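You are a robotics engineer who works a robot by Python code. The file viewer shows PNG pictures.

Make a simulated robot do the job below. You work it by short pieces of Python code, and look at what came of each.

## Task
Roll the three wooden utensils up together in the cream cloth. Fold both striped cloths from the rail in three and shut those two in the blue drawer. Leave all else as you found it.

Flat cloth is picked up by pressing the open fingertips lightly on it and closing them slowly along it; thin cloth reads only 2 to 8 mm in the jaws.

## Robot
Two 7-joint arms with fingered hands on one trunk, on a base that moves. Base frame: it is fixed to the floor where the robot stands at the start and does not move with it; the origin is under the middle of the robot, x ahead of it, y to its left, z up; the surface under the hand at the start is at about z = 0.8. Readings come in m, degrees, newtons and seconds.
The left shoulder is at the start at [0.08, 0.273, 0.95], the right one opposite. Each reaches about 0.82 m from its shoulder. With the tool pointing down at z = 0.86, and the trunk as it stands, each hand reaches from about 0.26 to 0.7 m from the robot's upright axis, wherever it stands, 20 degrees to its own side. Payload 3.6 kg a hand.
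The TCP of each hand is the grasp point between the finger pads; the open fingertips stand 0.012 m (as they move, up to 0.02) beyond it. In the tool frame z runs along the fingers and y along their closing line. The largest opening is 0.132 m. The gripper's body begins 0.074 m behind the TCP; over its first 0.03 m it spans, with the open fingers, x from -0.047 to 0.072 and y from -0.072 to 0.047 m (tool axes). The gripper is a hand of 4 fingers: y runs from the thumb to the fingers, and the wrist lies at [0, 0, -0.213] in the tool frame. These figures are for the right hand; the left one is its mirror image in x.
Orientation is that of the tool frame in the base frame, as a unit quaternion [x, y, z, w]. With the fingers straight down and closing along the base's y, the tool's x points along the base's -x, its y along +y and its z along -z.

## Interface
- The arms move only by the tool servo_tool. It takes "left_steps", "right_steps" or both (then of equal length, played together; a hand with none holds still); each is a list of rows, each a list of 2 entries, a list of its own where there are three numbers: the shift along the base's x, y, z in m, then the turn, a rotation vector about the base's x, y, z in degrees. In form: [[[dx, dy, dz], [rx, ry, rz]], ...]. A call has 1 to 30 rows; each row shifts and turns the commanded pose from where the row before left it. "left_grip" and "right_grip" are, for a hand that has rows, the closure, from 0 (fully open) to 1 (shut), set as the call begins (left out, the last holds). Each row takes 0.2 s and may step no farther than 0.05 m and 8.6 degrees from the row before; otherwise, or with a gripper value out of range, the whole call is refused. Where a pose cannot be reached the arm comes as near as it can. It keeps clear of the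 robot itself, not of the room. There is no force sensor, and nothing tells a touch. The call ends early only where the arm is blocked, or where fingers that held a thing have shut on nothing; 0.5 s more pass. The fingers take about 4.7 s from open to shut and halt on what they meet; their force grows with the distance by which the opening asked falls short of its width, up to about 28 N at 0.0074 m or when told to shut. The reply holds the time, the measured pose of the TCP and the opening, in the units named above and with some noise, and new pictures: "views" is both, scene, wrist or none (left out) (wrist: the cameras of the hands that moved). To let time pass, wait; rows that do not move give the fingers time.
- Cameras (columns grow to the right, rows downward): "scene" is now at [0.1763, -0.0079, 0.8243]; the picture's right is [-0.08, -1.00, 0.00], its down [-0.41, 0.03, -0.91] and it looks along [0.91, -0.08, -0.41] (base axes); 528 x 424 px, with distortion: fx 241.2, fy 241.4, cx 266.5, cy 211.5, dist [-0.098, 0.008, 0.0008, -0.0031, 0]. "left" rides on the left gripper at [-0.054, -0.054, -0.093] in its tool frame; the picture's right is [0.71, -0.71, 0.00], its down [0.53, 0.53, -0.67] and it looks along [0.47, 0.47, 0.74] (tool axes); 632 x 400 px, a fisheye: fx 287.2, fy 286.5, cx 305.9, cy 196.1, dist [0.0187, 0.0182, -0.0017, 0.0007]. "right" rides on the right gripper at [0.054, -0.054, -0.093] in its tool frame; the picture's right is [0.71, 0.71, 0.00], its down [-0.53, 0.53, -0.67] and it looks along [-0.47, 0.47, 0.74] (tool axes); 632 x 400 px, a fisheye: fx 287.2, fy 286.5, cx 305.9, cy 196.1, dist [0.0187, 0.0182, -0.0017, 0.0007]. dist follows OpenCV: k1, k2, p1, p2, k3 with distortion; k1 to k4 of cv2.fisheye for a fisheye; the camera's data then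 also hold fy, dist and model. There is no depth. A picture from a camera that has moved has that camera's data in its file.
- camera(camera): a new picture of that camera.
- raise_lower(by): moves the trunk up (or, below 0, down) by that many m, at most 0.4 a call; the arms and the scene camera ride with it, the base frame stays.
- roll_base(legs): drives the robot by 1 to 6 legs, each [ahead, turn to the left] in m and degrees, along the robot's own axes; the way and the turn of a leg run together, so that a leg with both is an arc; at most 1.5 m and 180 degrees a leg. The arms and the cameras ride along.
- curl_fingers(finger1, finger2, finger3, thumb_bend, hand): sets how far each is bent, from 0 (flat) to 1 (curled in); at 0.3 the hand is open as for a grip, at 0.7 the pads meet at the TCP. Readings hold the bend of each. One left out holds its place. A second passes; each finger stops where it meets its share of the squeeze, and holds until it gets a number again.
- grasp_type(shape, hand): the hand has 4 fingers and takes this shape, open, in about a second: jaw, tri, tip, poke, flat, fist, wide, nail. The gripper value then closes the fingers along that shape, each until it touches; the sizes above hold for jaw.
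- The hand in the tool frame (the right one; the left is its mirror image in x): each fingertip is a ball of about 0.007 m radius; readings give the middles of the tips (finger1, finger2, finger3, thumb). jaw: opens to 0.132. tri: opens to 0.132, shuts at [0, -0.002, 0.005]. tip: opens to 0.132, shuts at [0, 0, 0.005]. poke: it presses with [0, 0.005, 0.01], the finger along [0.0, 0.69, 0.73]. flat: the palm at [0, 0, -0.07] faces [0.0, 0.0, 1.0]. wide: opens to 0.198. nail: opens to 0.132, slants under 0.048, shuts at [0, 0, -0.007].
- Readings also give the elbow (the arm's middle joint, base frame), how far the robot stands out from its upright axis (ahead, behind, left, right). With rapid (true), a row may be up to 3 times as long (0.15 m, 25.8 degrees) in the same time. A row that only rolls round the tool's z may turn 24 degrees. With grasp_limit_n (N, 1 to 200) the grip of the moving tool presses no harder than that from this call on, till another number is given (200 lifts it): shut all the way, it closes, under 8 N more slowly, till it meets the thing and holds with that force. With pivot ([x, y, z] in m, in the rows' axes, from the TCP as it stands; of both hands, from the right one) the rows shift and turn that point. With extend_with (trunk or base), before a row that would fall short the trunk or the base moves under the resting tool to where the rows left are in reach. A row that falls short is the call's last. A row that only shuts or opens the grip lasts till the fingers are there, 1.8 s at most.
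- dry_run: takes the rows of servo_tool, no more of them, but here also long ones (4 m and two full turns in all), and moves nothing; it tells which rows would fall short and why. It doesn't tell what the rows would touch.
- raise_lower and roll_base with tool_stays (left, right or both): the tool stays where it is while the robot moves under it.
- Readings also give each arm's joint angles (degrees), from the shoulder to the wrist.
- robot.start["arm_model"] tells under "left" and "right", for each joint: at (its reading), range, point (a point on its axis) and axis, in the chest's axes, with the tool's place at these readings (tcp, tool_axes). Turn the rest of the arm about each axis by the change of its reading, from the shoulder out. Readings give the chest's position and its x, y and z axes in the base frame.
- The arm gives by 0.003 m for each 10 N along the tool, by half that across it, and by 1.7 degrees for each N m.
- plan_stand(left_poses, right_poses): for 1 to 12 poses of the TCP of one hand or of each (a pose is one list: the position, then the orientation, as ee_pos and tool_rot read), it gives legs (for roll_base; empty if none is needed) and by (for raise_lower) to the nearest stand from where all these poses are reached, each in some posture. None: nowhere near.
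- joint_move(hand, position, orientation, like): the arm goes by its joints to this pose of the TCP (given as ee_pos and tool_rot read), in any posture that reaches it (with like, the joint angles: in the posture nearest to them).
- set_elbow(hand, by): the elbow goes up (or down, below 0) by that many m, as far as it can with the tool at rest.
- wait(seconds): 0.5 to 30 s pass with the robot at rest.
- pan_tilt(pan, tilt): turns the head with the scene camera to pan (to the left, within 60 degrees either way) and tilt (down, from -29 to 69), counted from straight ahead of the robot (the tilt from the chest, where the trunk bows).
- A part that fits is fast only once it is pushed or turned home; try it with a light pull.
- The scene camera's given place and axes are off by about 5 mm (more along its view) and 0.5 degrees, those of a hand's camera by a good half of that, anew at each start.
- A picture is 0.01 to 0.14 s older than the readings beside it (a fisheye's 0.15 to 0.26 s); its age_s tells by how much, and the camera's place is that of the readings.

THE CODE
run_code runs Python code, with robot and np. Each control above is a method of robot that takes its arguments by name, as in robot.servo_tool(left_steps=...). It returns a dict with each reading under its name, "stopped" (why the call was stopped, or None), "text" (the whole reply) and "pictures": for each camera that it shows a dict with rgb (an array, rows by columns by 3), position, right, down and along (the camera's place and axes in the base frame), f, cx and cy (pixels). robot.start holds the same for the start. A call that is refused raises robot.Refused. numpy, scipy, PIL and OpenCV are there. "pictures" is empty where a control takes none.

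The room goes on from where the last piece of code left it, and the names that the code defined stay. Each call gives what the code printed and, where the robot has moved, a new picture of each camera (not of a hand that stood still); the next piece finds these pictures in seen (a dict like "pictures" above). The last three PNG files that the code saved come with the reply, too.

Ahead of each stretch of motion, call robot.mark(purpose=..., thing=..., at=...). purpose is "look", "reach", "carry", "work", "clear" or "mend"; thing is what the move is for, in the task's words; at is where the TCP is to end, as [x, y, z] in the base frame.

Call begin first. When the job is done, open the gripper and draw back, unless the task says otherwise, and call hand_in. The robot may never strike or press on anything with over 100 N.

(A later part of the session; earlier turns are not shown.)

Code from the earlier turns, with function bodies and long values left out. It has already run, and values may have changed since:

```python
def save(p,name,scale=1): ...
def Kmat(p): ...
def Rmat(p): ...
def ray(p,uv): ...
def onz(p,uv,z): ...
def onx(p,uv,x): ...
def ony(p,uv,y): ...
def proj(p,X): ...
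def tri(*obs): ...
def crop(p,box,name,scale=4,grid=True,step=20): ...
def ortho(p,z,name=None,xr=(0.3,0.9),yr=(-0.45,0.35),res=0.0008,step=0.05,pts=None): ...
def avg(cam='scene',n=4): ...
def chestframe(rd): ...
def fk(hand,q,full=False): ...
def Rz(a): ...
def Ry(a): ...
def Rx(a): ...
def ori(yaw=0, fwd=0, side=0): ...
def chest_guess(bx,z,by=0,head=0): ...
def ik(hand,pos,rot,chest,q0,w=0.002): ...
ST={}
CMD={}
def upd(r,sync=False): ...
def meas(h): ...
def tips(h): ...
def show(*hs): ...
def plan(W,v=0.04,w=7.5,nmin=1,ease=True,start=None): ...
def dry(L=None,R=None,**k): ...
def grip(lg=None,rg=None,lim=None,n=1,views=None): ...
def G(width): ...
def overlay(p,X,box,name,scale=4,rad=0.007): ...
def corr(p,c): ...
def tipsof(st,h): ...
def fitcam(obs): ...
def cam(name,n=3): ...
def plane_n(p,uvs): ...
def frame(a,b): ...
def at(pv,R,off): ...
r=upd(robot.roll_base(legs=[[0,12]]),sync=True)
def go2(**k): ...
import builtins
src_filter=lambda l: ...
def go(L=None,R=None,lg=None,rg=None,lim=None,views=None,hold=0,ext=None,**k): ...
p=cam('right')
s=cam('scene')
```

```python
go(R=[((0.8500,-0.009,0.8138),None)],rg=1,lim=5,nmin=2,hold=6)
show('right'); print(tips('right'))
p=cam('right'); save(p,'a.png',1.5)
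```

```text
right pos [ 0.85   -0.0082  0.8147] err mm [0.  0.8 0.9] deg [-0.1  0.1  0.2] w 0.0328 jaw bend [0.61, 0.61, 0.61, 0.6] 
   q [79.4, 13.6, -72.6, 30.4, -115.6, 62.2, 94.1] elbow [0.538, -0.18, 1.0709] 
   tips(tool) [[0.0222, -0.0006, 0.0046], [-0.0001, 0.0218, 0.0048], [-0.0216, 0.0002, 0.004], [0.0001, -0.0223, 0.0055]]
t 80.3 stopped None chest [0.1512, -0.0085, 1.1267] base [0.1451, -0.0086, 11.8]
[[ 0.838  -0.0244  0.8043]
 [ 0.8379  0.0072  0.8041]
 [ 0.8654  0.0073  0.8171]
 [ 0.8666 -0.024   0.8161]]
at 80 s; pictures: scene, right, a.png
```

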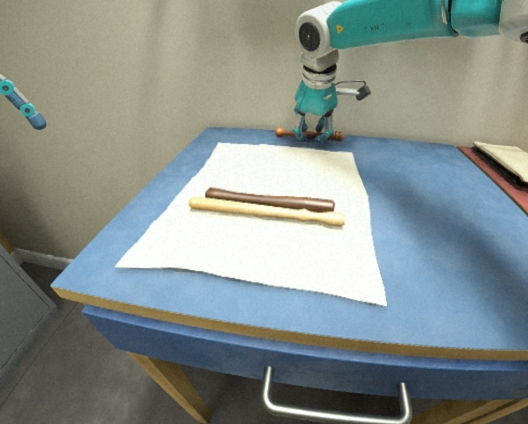

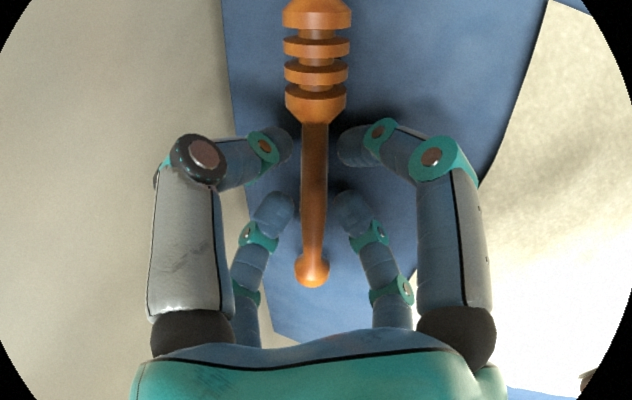

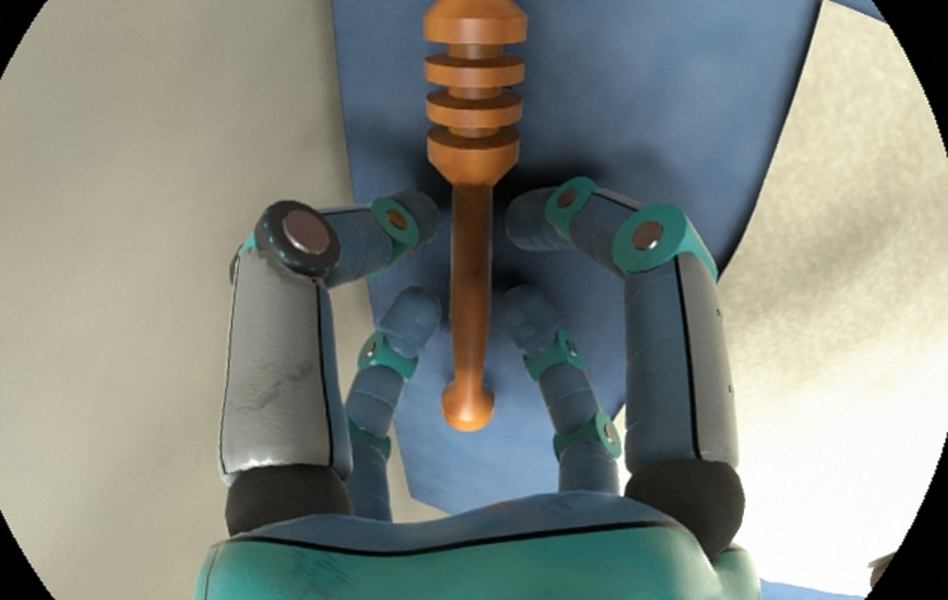

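```python
robot.mark(purpose="carry",thing="wooden honey dipper",at=[0.572,0.05,0.831])
go(R=[((0.842,-0.009,0.836),ori(45,24))],v=0.008)
show('right')
if abs(ST['right_grip_width']-0.032)<0.004 and max(ST['right_bend'])<0.65:
    go(R=[((0.72,0.02,0.872),ori(44,12)),((0.573,0.052,0.853),ori(42.5,0))],v=0.035)
    show('right')
p=cam('right'); s=cam('scene'); ortho(p,0.809,'a.png',xr=(0.46,0.68),yr=(-0.04,0.22),res=0.0004,step=0.02,pts=tips('right')); crop(s,(160,120,390,260),'b.png',5)
```

```text
right pos [ 0.8422 -0.0089  0.8363] err mm [0.2 0.1 0.3] deg [-0.2  0.2  0.2] w 0.0322 jaw bend [0.61, 0.61, 0.61, 0.6] 
   q [80.0, 18.6, -73.0, 40.8, -116.3, 66.1, 99.3] elbow [0.546, -0.2041, 1.082] 
   tips(tool) [[0.0217, -0.001, 0.0041], [0.0002, 0.0211, 0.0042], [-0.0216, 0.0002, 0.004], [0.0002, -0.0209, 0.005]]
t 81.6 stopped None chest [0.1515, -0.0086, 1.1267] base [0.1451, -0.0086, 11.8]
right pos [0.5729 0.0523 0.8529] err mm [-0.1  0.3 -0.1] deg [-0.2  0.2  0.1] w 0.0322 jaw bend [0.61, 0.62, 0.61, 0.6] 
   q [76.1, 23.5, -69.6, 89.9, -103.2, 91.1, 138.5] elbow [0.55, -0.2359, 1.0699] 
   tips(tool) [[0.0217, -0.001, 0.0041], [0.0002, 0.0211, 0.0042], [-0.0216, 0.0002, 0.004], [0.0002, -0.0209, 0.005]]
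t 84.1 stopped None chest [0.1514, -0.0086, 1.1267] base [0.1451, -0.0086, 11.8]
at 84 s; pictures: scene, right, a.png, b.png
```

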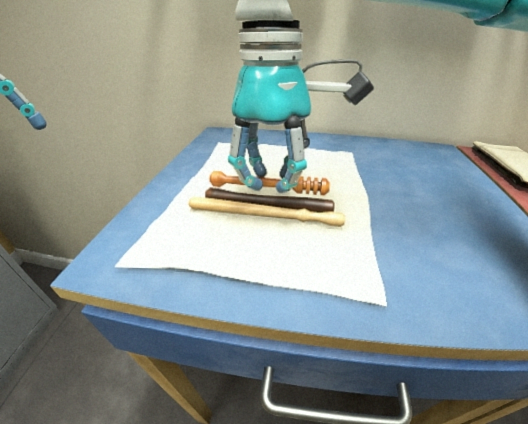

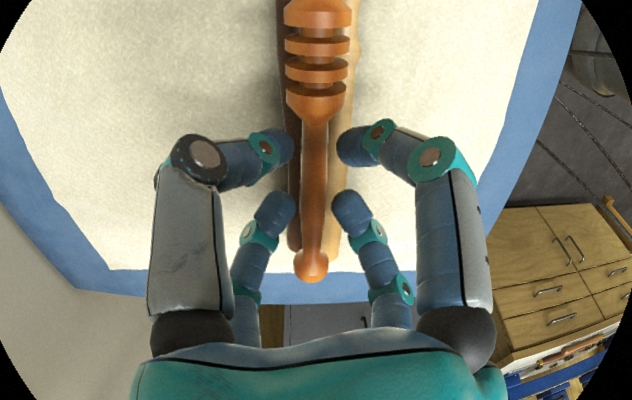

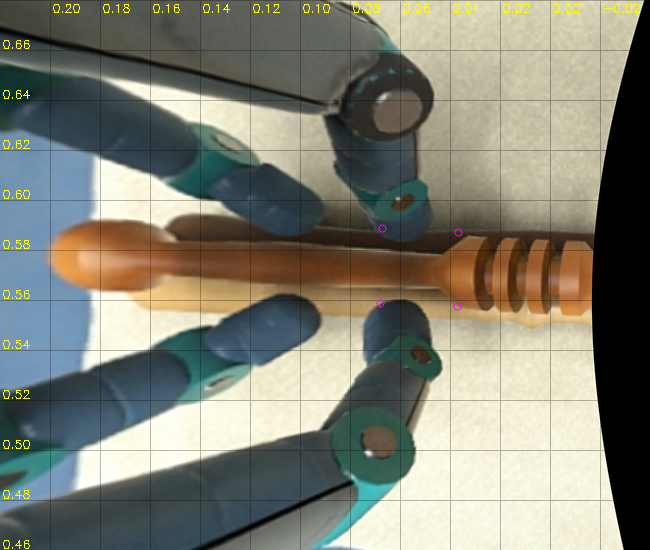

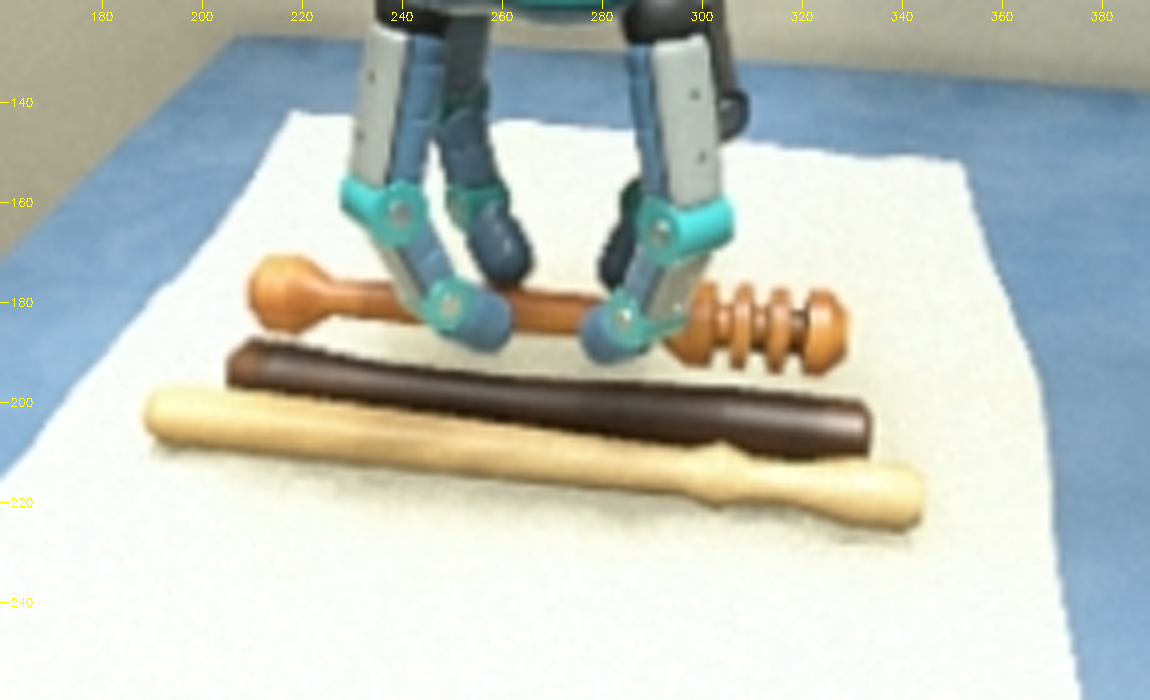

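```python
go(R=[((0.5695,0.053,0.8315),None)],v=0.006)
show('right')
s=cam('scene'); crop(s,(160,120,390,260),'a.png',5)
```

```text
right pos [0.5682 0.0539 0.8364] err mm [-1.3  0.9  4.9] deg [0.1 0.  0.2] w 0.0328 jaw bend [0.62, 0.62, 0.62, 0.61] 
   q [74.7, 22.7, -70.8, 89.6, -104.8, 89.5, 138.6] elbow [0.5468, -0.2351, 1.06] 
   tips(tool) [[0.0217, -0.001, 0.0041], [-0.0001, 0.0206, 0.0039], [-0.0207, 0.0, 0.0044], [0.0002, -0.0209, 0.005]]
t 85.8 stopped None chest [0.1506, -0.0088, 1.1268] base [0.1451, -0.0086, 11.8]
at 86 s; pictures: scene, right, a.png
```

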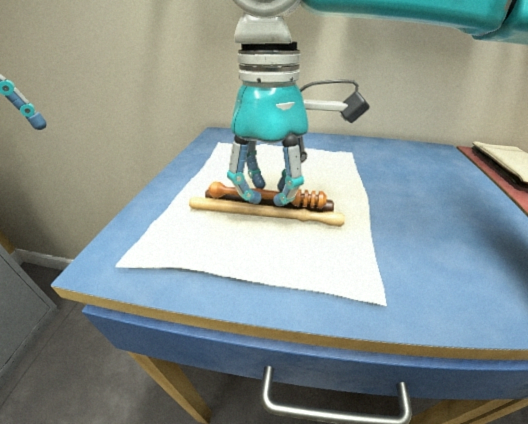

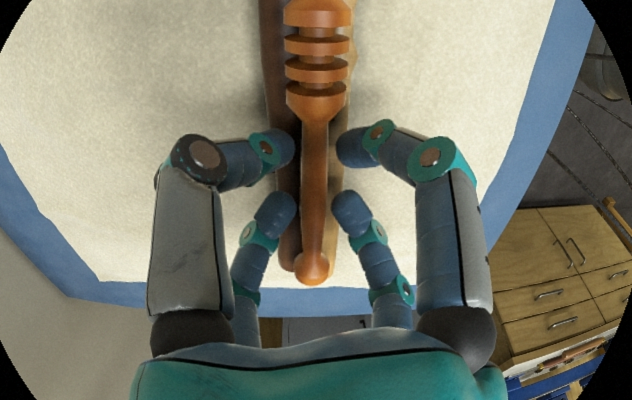

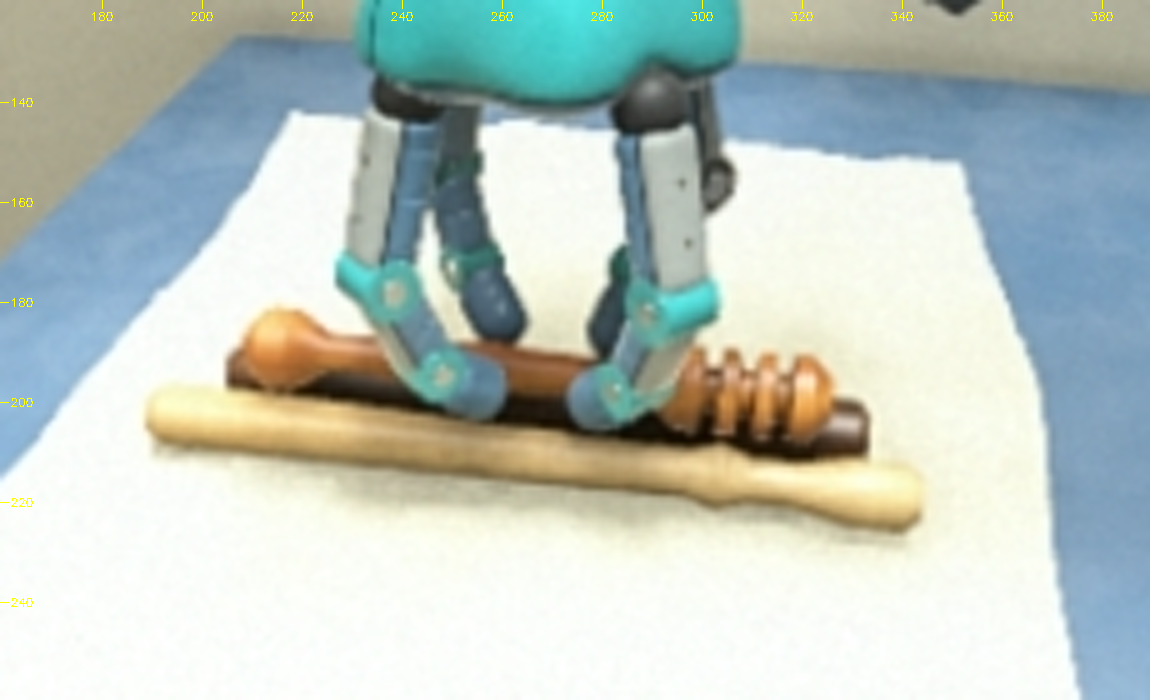

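```python
robot.mark(purpose="clear",thing="wooden honey dipper",at=[0.56,0.04,0.87])
go(R=[((0.5692,0.053,0.8352),None)],rg=G(0.052),nmin=2,hold=3)
go(R=[((0.569,0.052,0.856),None),((0.545,0.02,0.88),ori(55))],v=[0.012,0.03])
robot.mark(purpose="reach",thing="near edge of the cream cloth",at=[0.462,-0.05,0.812])
upd(robot.grasp_type(shape='tip',hand='right')); upd(robot.grasp_type(shape='tip',hand='left'))
show()
r=dry(L=[((0.47,0.172,0.85),ori(88)),((0.47,0.172,0.812),None)],R=[((0.462,-0.05,0.85),ori(88)),((0.462,-0.05,0.812),None)])
s=cam('scene'); crop(s,(100,120,400,320),'a.png',4)
```

```text
left pos [0.4798 0.3653 0.9416] err mm [-0.6  0.   0.2] deg [-0.  -0.  -0.1] w 0.1319 tip bend [0.07, 0.3, 0.07, 0.3] 
   q [86.2, 77.4, -82.1, 118.2, -81.9, 79.1, 92.7] elbow [0.2611, 0.5501, 1.2059] 
   tips(tool) [[-0.0953, 0.0003, -0.0073], [0.0003, 0.0736, 0.0057], [0.0944, 0.0002, -0.0079], [0.0006, -0.0732, 0.0047]]
right pos [0.5452 0.02   0.8801] err mm [0.2 0.  0.1] deg [-0.   0.  -0.2] w 0.1319 tip bend [0.05, 0.3, 0.05, 0.3] 
   q [76.3, 30.0, -68.3, 102.9, -100.4, 93.4, 132.9] elbow [0.554, -0.2691, 1.083] 
   tips(tool) [[0.0964, -0.0001, -0.0089], [-0.0008, 0.0733, 0.0054], [-0.0958, -0.0005, -0.0094], [-0.0001, -0.073, 0.0041]]
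t 90.5 stopped None chest [0.1516, -0.0087, 1.1266] base [0.1451, -0.0086, 11.8]
rows 9 every row is in reach
left fingertips at the last pose, as now bent (base frame): [[0.473, 0.267, 0.82], [0.396, 0.175, 0.807], [0.466, 0.077, 0.82], [0.542, 0.17, 0.807]]
right fingertips at the last pose, as now bent (base frame): [[0.459, -0.146, 0.821], [0.389, -0.047, 0.807], [0.465, 0.046, 0.821], [0.535, -0.052, 0.807]]
at 90 s; pictures: scene, right, a.png
```

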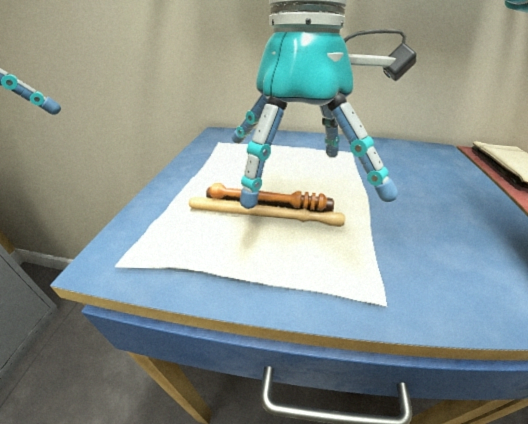

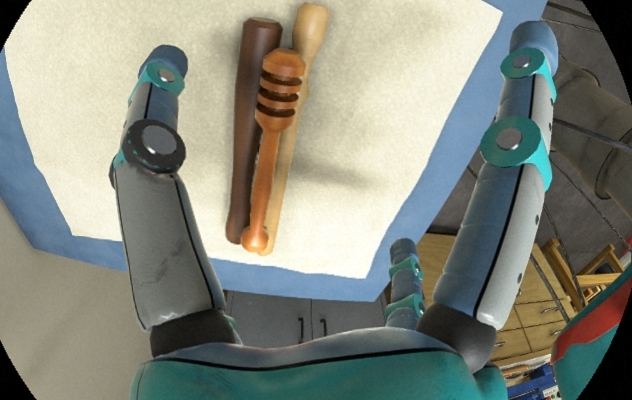

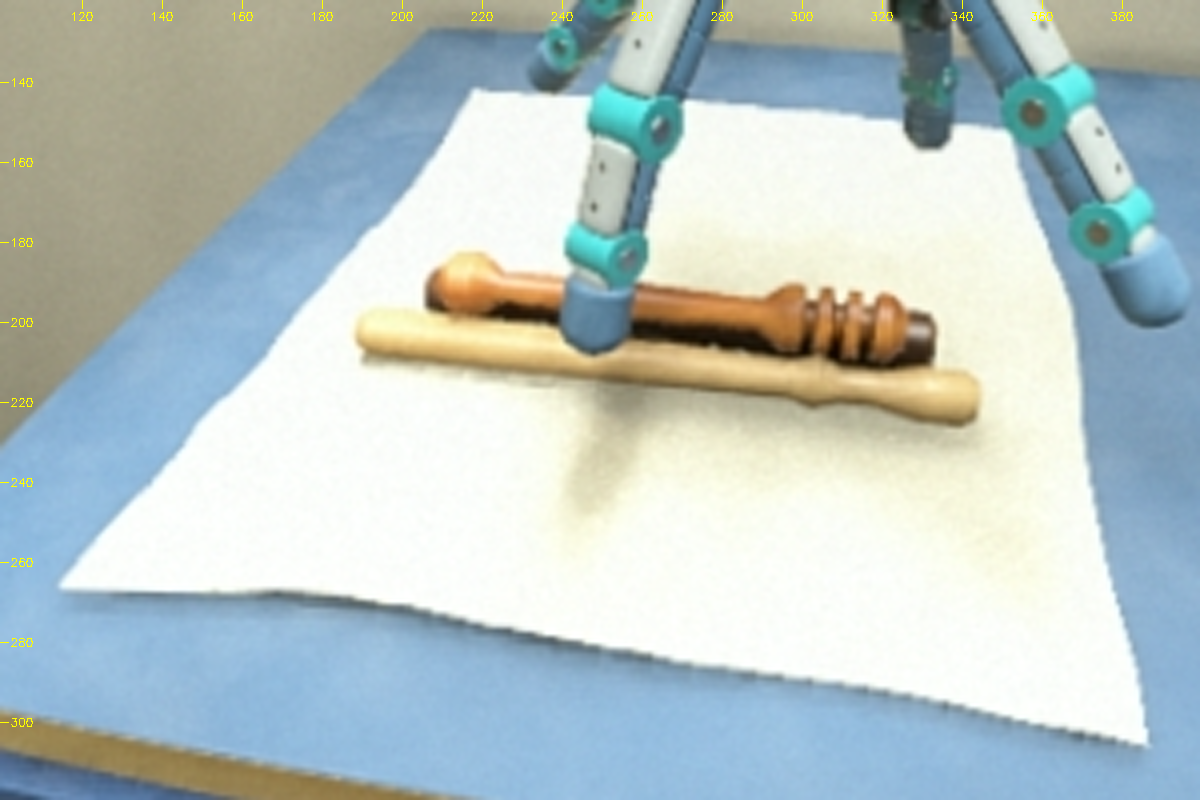

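```python
robot.mark(purpose="reach",thing="near edge of the cream cloth",at=[0.467,-0.05,0.812])
go(L=[((0.477,0.25,0.89),ori(108)),((0.476,0.172,0.84),ori(88))],R=[((0.50,-0.025,0.872),ori(74)),((0.4675,-0.05,0.84),ori(88))],lg=G(0.037),rg=G(0.037),lim=15,v=0.018,w=3,nmin=17)
show()
pr=cam('right'); pl=cam('left'); s=cam('scene')
ortho(pr,0.801,'a.png',xr=(0.38,0.56),yr=(-0.12,0.1),res=0.0003,step=0.02,pts=tips('right'))
ortho(pl,0.801,'b.png',xr=(0.38,0.56),yr=(0.02,0.24),res=0.0003,step=0.02,pts=tips('left'))
overlay(s,np.r_[tips('right'),tips('left')],(80,120,440,320),'c.png',3.5)
```

```text
left pos [0.475  0.1721 0.8403] err mm [-1.   0.1  0.3] deg [-0.2  0.2  0.1] w 0.0367 tip bend [0.1, 0.59, 0.06, 0.59] 
   q [83.4, 42.5, -87.7, 116.5, -97.9, 74.9, 77.7] elbow [0.397, 0.4402, 1.1332] 
   tips(tool) [[-0.091, -0.0008, -0.0055], [-0.0001, 0.0252, 0.0046], [0.0944, 0.0002, -0.0079], [-0.0001, -0.0251, 0.0045]]
right pos [ 0.4676 -0.0503  0.8408] err mm [ 0.1 -0.3  0.8] deg [0.1 0.2 0.1] w 0.0367 tip bend [0.05, 0.59, 0.05, 0.59] 
   q [69.2, 39.3, -74.2, 126.0, -106.3, 90.4, 112.9] elbow [0.544, -0.33, 1.061] 
   tips(tool) [[0.0964, -0.0001, -0.0089], [-0.0001, 0.0251, 0.0055], [-0.0958, -0.0005, -0.0094], [0.0008, -0.0254, 0.0047]]
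t 94.5 stopped None chest [0.1516, -0.0087, 1.1263] base [0.1451, -0.0086, 11.8]
at 94 s; pictures: scene, right, left, a.png, b.png, c.png
```

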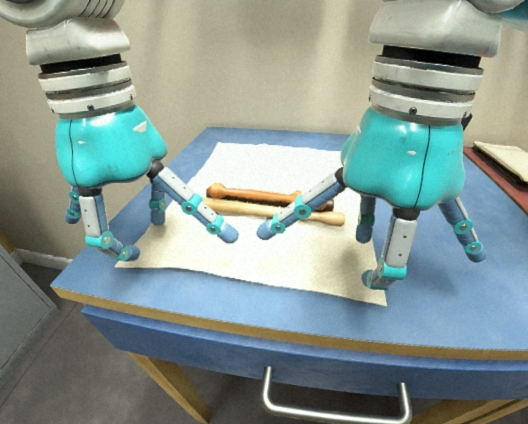

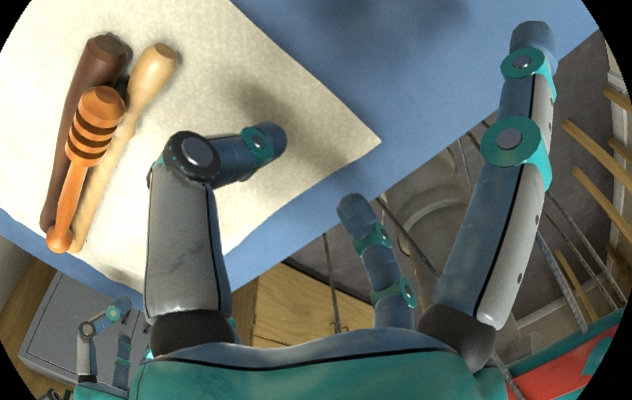

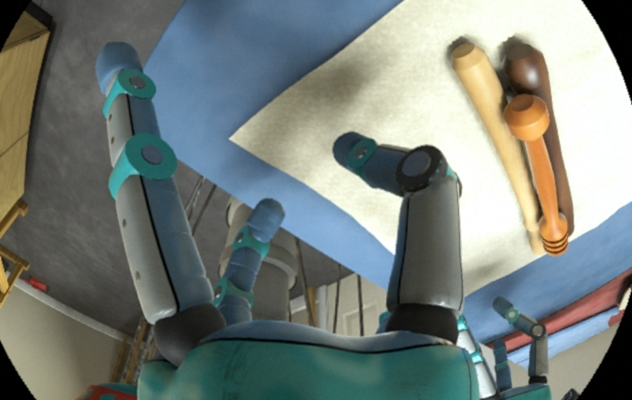

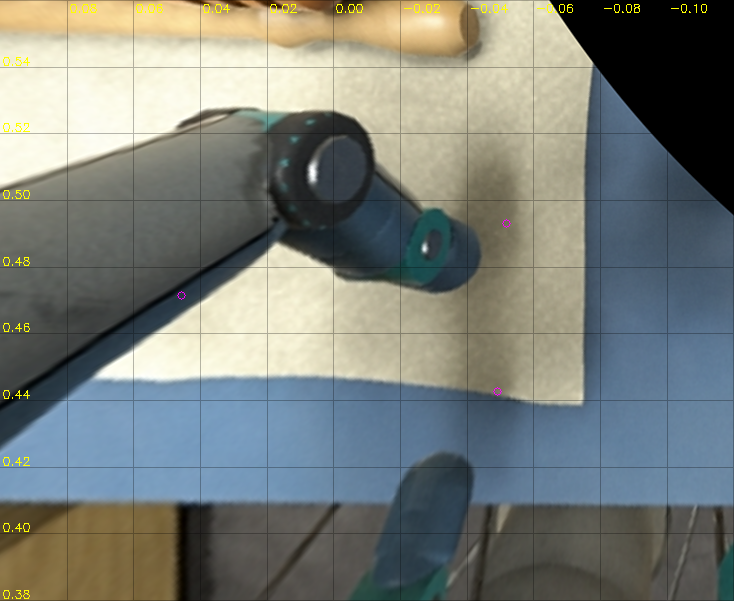

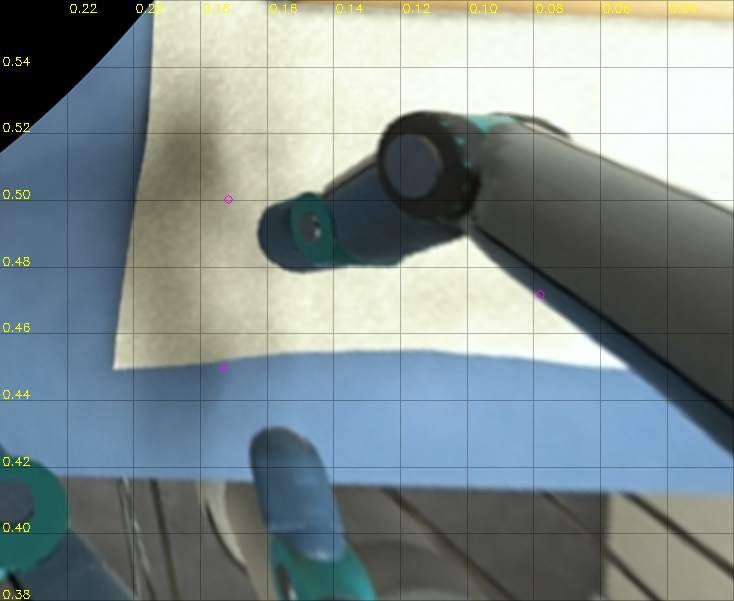

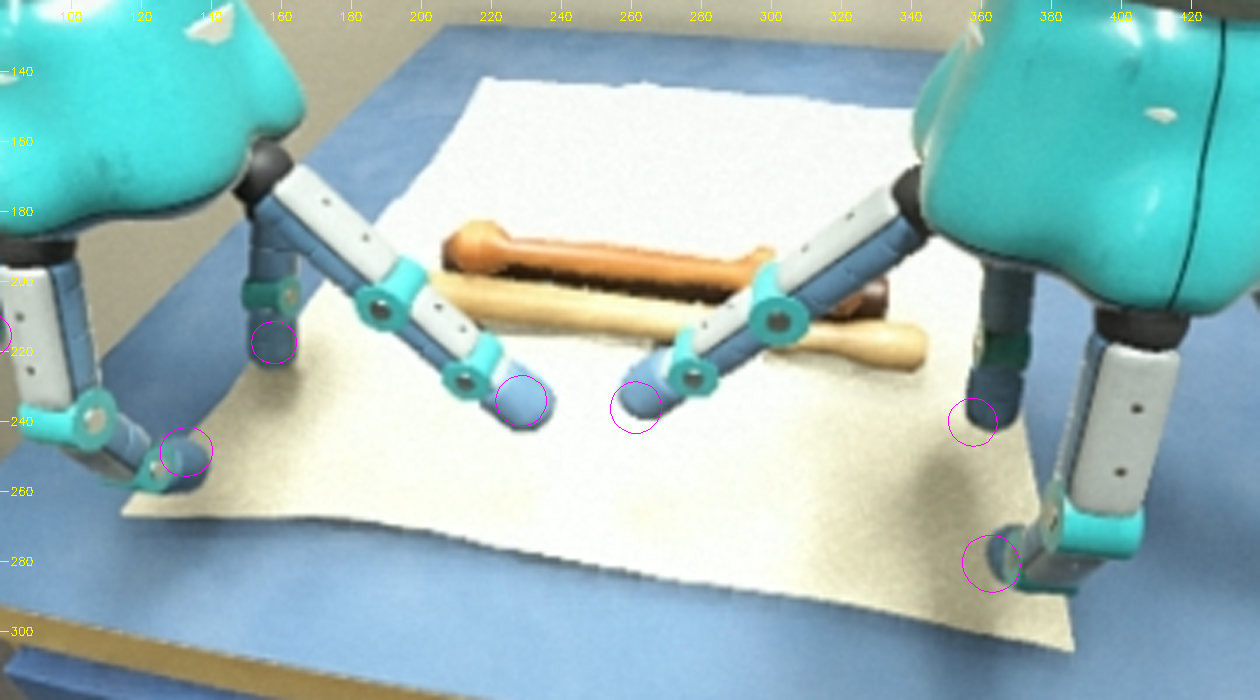

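```python
def sync(*hs):
    for h in hs or ('left','right'): CMD[h]=(meas(h)[0],CMD[h][1])
sync()
go(L=[((0.479,0.172,0.821),None),((0.479,0.172,0.8145),None)],R=[((0.469,-0.05,0.818),None),((0.469,-0.05,0.811),None)],v=[0.01,0.003])
show()
```

```text
left pos [0.4794 0.1718 0.8155] err mm [ 0.4 -0.2  1. ] deg [-0.2 -0.1  0.1] w 0.037 tip bend [0.1, 0.59, 0.06, 0.59] 
   q [81.0, 40.9, -89.3, 114.0, -101.0, 73.3, 77.1] elbow [0.398, 0.4369, 1.1171] 
   tips(tool) [[-0.091, -0.0008, -0.0055], [-0.0001, 0.0252, 0.0046], [0.0944, 0.0002, -0.0079], [-0.0001, -0.0251, 0.0045]]
right pos [ 0.4693 -0.0495  0.8116] err mm [0.3 0.5 0.6] deg [0.2 0.2 0.1] w 0.037 tip bend [0.05, 0.59, 0.05, 0.59] 
   q [66.5, 38.2, -76.9, 123.6, -110.7, 88.3, 111.5] elbow [0.5389, -0.3309, 1.0441] 
   tips(tool) [[0.0964, -0.0001, -0.0089], [-0.0001, 0.0251, 0.0055], [-0.0958, -0.0005, -0.0094], [0.0008, -0.0254, 0.0047]]
t 96.0 stopped None chest [0.1513, -0.0089, 1.1264] base [0.1451, -0.0086, 11.8]
at 96 s; pictures: scene, right, left
```

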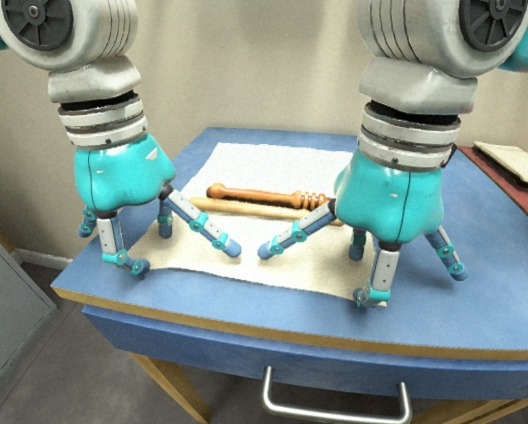

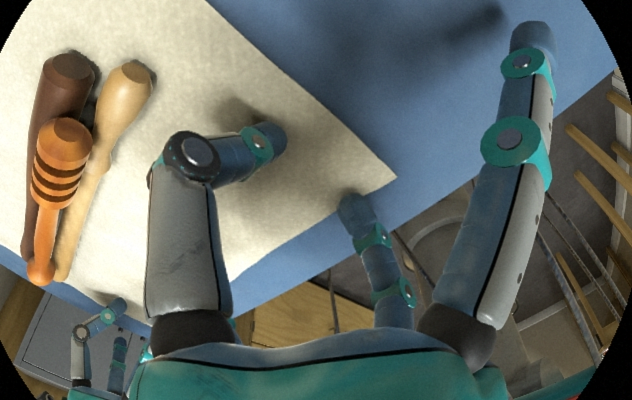

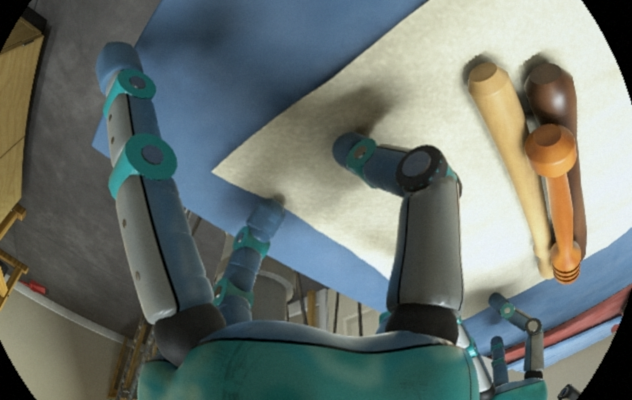

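```python
def dz(l=None,r=None,**k):
    go(L=[(CMD['left'][0]+[0,0,l],None)] if l is not None else None,R=[(CMD['right'][0]+[0,0,r],None)] if r is not None else None,v=0.004,ease=False,**k)
    print({h:(meas(h)[0].round(4).tolist(),round((meas(h)[0][2]-CMD[h][0][2])*1000,1)) for h,x in(('left',l),('right',r)) if x is not None})
dz(-0.0025,-0.0025)
```

```text
{'left': ([0.4794, 0.1718, 0.8151], np.float64(3.1)), 'right': ([0.4692, -0.0493, 0.8113], np.float64(2.8))}
at 97 s; pictures: scene
```

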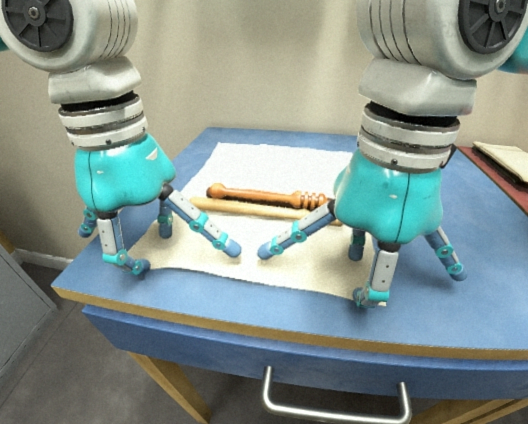

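```python
go(L=[(CMD['left'][0]+[0,0,0.001],None)],R=[(CMD['right'][0]+[0,0,0.001],None)],lg=1,rg=1,lim=15,ease=False,hold=9)
show()
s=cam('scene'); crop(s,(80,150,440,330),'a.png',3.5)
```

```text
left pos [0.4792 0.1713 0.8162] err mm [ 0.2 -0.7  3.2] deg [-0.2 -0.1  0.1] w 0.0 tip bend [0.13, 0.69, 0.14, 0.7] 
   q [81.1, 40.8, -89.2, 114.0, -100.9, 73.3, 77.1] elbow [0.398, 0.4369, 1.1171] 
   tips(tool) [[-0.0884, -0.0005, -0.0032], [0.0, 0.0065, 0.006], [0.087, -0.0002, -0.0013], [-0.0002, -0.0065, 0.0059]]
right pos [ 0.4691 -0.0493  0.8124] err mm [0.1 0.7 2.9] deg [0.3 0.2 0.1] w 0.0 tip bend [0.11, 0.69, 0.11, 0.7] 
   q [66.5, 38.3, -76.8, 123.7, -110.7, 88.3, 111.4] elbow [0.539, -0.3309, 1.044] 
   tips(tool) [[0.0912, 0.001, -0.0052], [-0.0001, 0.0078, 0.0052], [-0.0914, 0.0002, -0.0056], [-0.0004, -0.006, 0.006]]
t 99.0 stopped None chest [0.1508, -0.0089, 1.1265] base [0.1451, -0.0086, 11.8]
at 99 s; pictures: scene, right, left, a.png
```

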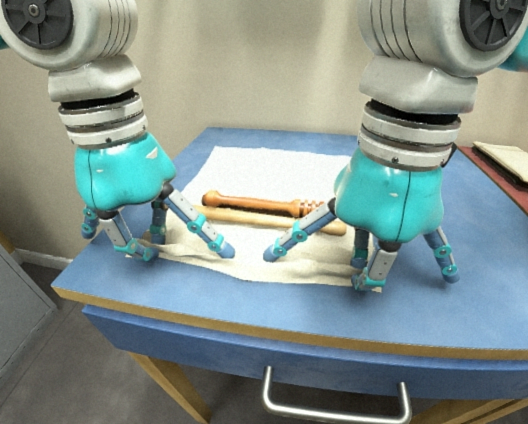

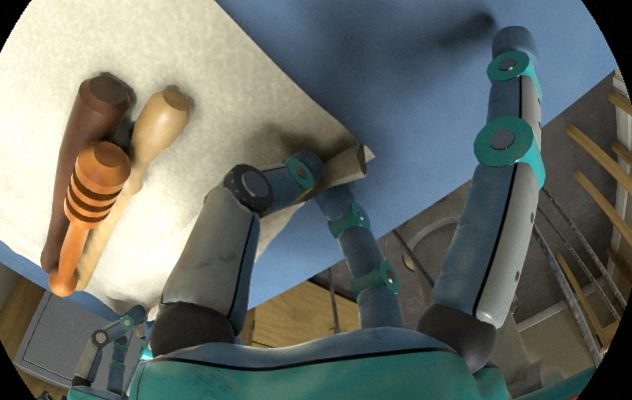

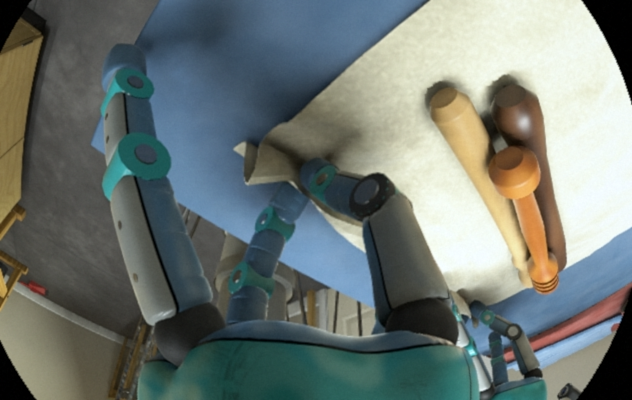

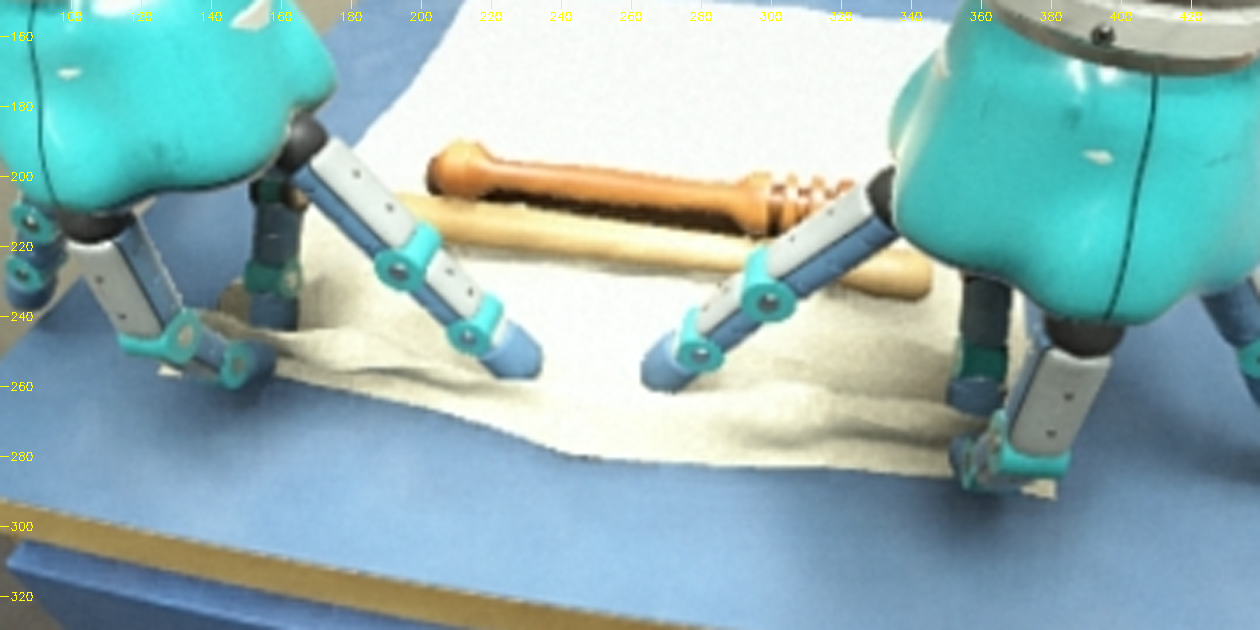

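```python
pr=cam('right'); pl=cam('left')
print('spurtle L end',tri((s,(183,210)),(pl,(444,98))),'R end',tri((s,(345,229)),(pr,(177,101))))
print('spurtle',onz(s,[(197,211),(340,228)],0.812))
print('dipper',onz(s,[(211,198.5),(302,209)],0.829), onz(pl,[(514,165),(544,280)],0.829),onz(pr,[(108,160),(62,282)],0.825))
print('muddler',onz(pl,[(510,100)],0.814),onz(pr,[(108,90)],0.81))
print('dip knob',tri((s,(211,198.5)),(pl,(514,170)),(pr,(62,281))),'dip head',tri((pl,(544,286)),(pr,(106,160))))
def pinch(h,x,y,z,R):
    return (np.array([x,y,z-(0.004 if h=='right' else 0)])-R.apply([0,0,0.005]),R)
arc=[(-0.062,0.836,0),(-0.037,0.859,-3),(-0.002,0.867,-9),(0.022,0.860,-16),(0.031,0.850,-20)]
WL=[pinch('left',0.549+a,0.172-0.035*(a+0.07),z,ori(88,t)) for a,z,t in arc]
WR=[pinch('right',0.5405+a,-0.05-0.035*(a+0.07),z,ori(88,t)) for a,z,t in arc]
dry(L=WL,R=WR,v=0.012)
```

```text
spurtle L end (array([0.5464, 0.1639, 0.8126]), [0.0013, 0.0013]) R end (array([ 0.5313, -0.0479,  0.8162]), [0.0, 0.0])
spurtle [[ 0.546   0.1448  0.812 ]
 [ 0.5372 -0.0433  0.812 ]]
dipper [[0.5538 0.1251 0.829 ]
 [0.5471 0.0058 0.829 ]] [[ 0.556   0.1263  0.829 ]
 [ 0.5469 -0.0164  0.829 ]] [[ 0.543  -0.014   0.825 ]
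 [ 0.5517  0.1406  0.825 ]]
muddler [0.5708 0.1429 0.814 ] [ 0.5584 -0.0303  0.81  ]
dip knob (array([0.5526, 0.1249, 0.8297]), [0.0003, 0.0023, 0.0024]) dip head (array([ 0.5435, -0.0207,  0.8317]), [0.0015, 0.0015])
rows 14 every row is in reach
left fingertips at the last pose, as now bent (base frame): [[0.585, 0.254, 0.854], [0.573, 0.169, 0.851], [0.579, 0.084, 0.856], [0.585, 0.169, 0.847]]
right fingertips at the last pose, as now bent (base frame): [[0.571, -0.142, 0.854], [0.564, -0.053, 0.848], [0.577, 0.036, 0.852], [0.576, -0.053, 0.843]]
at 99 s; pictures: scene
```

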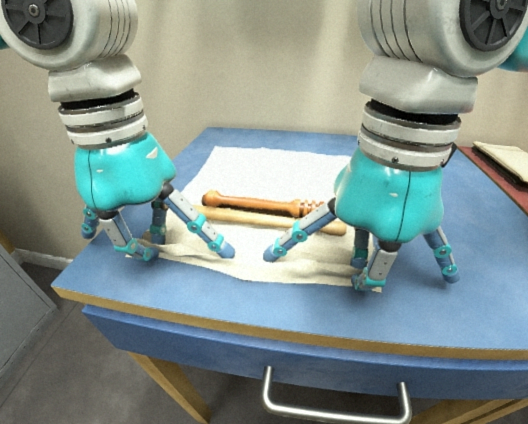

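```python
arc=[(-0.060,0.834,0),(-0.036,0.857,-3),(-0.002,0.866,-9),(0.021,0.860,-16),(0.031,0.851,-20)]
WL=[pinch('left',0.547+a,0.172-0.035*(a+0.07),z,ori(88,t)) for a,z,t in arc]
WR=[pinch('right',0.536+a,-0.05-0.035*(a+0.07),z,ori(88,t)) for a,z,t in arc]
robot.mark(purpose="work",thing="cream cloth: lay its near edge over the utensils",at=WR[-1][0].round(3).tolist())
go(L=WL[:3],R=WR[:3],v=0.014)
show()
s=cam('scene'); crop(s,(100,110,440,300),'a.png',3.5)
```

```text
left pos [0.5466 0.1695 0.871 ] err mm [ 0.8 -0.1  0.1] deg [-0.1  0.  -0.1] w 0.0 tip bend [0.28, 0.69, 0.28, 0.7] 
   q [86.4, 35.4, -83.1, 91.5, -82.3, 83.2, 57.9] elbow [0.417, 0.403, 1.1389] 
   tips(tool) [[-0.075, -0.0005, 0.0042], [0.0, 0.0065, 0.006], [0.0751, -0.0001, 0.0036], [-0.0002, -0.0065, 0.0059]]
right pos [ 0.5351 -0.0519  0.8675] err mm [0.3 0.5 0.6] deg [-0.1  0.2 -0. ] w 0.0 tip bend [0.24, 0.69, 0.28, 0.7] 
   q [71.1, 42.1, -67.8, 109.2, -91.9, 90.9, 93.6] elbow [0.5459, -0.3409, 1.0801] 
   tips(tool) [[0.077, -0.0002, 0.0032], [-0.0001, 0.0078, 0.0052], [-0.0749, 0.0004, 0.0037], [-0.0004, -0.006, 0.006]]
t 101.6 stopped None chest [0.1515, -0.0085, 1.1263] base [0.1451, -0.0086, 11.8]
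at 102 s; pictures: scene, right, left, a.png
```

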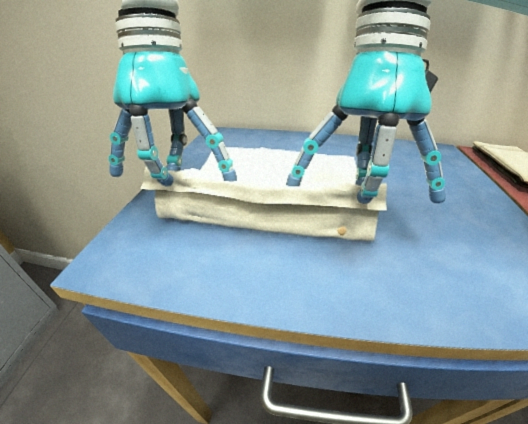

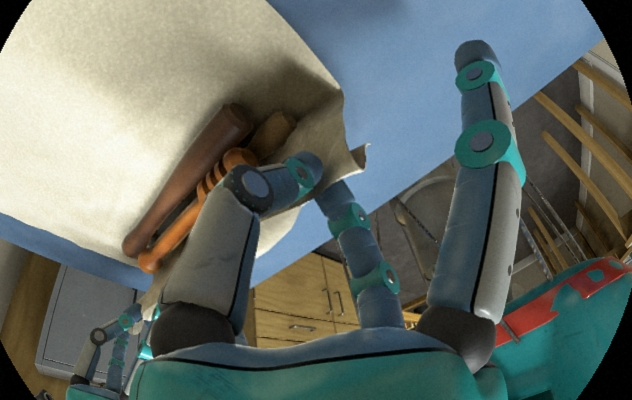

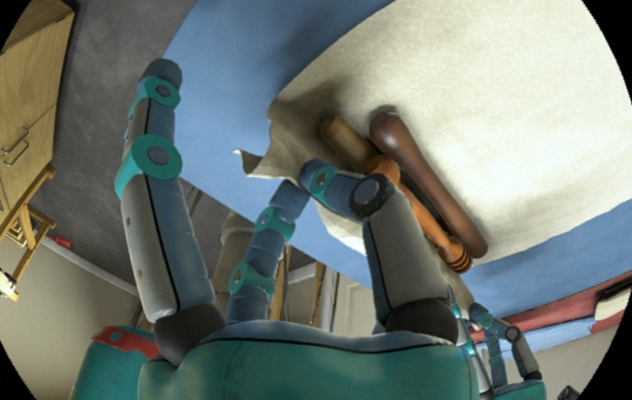

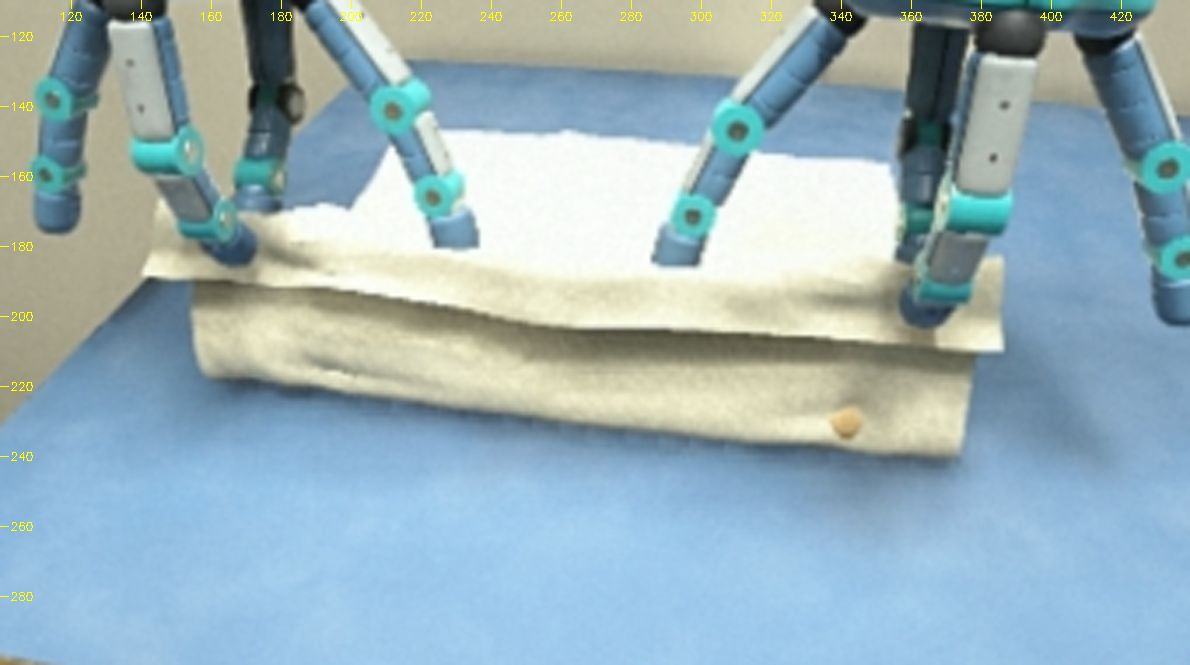

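```python
go(L=WL[3:],R=WR[3:],v=0.01,w=3)
show()
s=cam('scene'); crop(s,(100,110,440,300),'a.png',3.5)
pr=cam('right'); pl=cam('left'); crop(pr,(120,40,420,320),'b.png',3); crop(pl,(200,40,500,320),'c.png',3)
```

```text
left pos [0.5799 0.1686 0.8552] err mm [ 0.2  0.1 -0.5] deg [-0.1 -0.2 -0. ] w 0.0 tip bend [0.28, 0.69, 0.28, 0.7] 
   q [85.5, 24.7, -83.2, 66.2, -75.1, 92.0, 42.9] elbow [0.4351, 0.3519, 1.116] 
   tips(tool) [[-0.075, -0.0005, 0.0042], [0.0, 0.0065, 0.006], [0.0751, -0.0001, 0.0036], [-0.0002, -0.0065, 0.0059]]
right pos [ 0.5688 -0.0529  0.852 ] err mm [0.1 0.6 0.3] deg [-0.1 -0.1 -0. ] w 0.0 tip bend [0.24, 0.69, 0.28, 0.7] 
   q [69.9, 38.8, -66.9, 91.8, -83.9, 93.4, 79.1] elbow [0.5459, -0.326, 1.0669] 
   tips(tool) [[0.077, -0.0002, 0.0032], [-0.0001, 0.0078, 0.0052], [-0.0749, 0.0004, 0.0037], [-0.0004, -0.006, 0.006]]
t 103.4 stopped None chest [0.1516, -0.0087, 1.1263] base [0.145, -0.0086, 11.8]
at 103 s; pictures: scene, right, left, a.png, b.png, c.png
```

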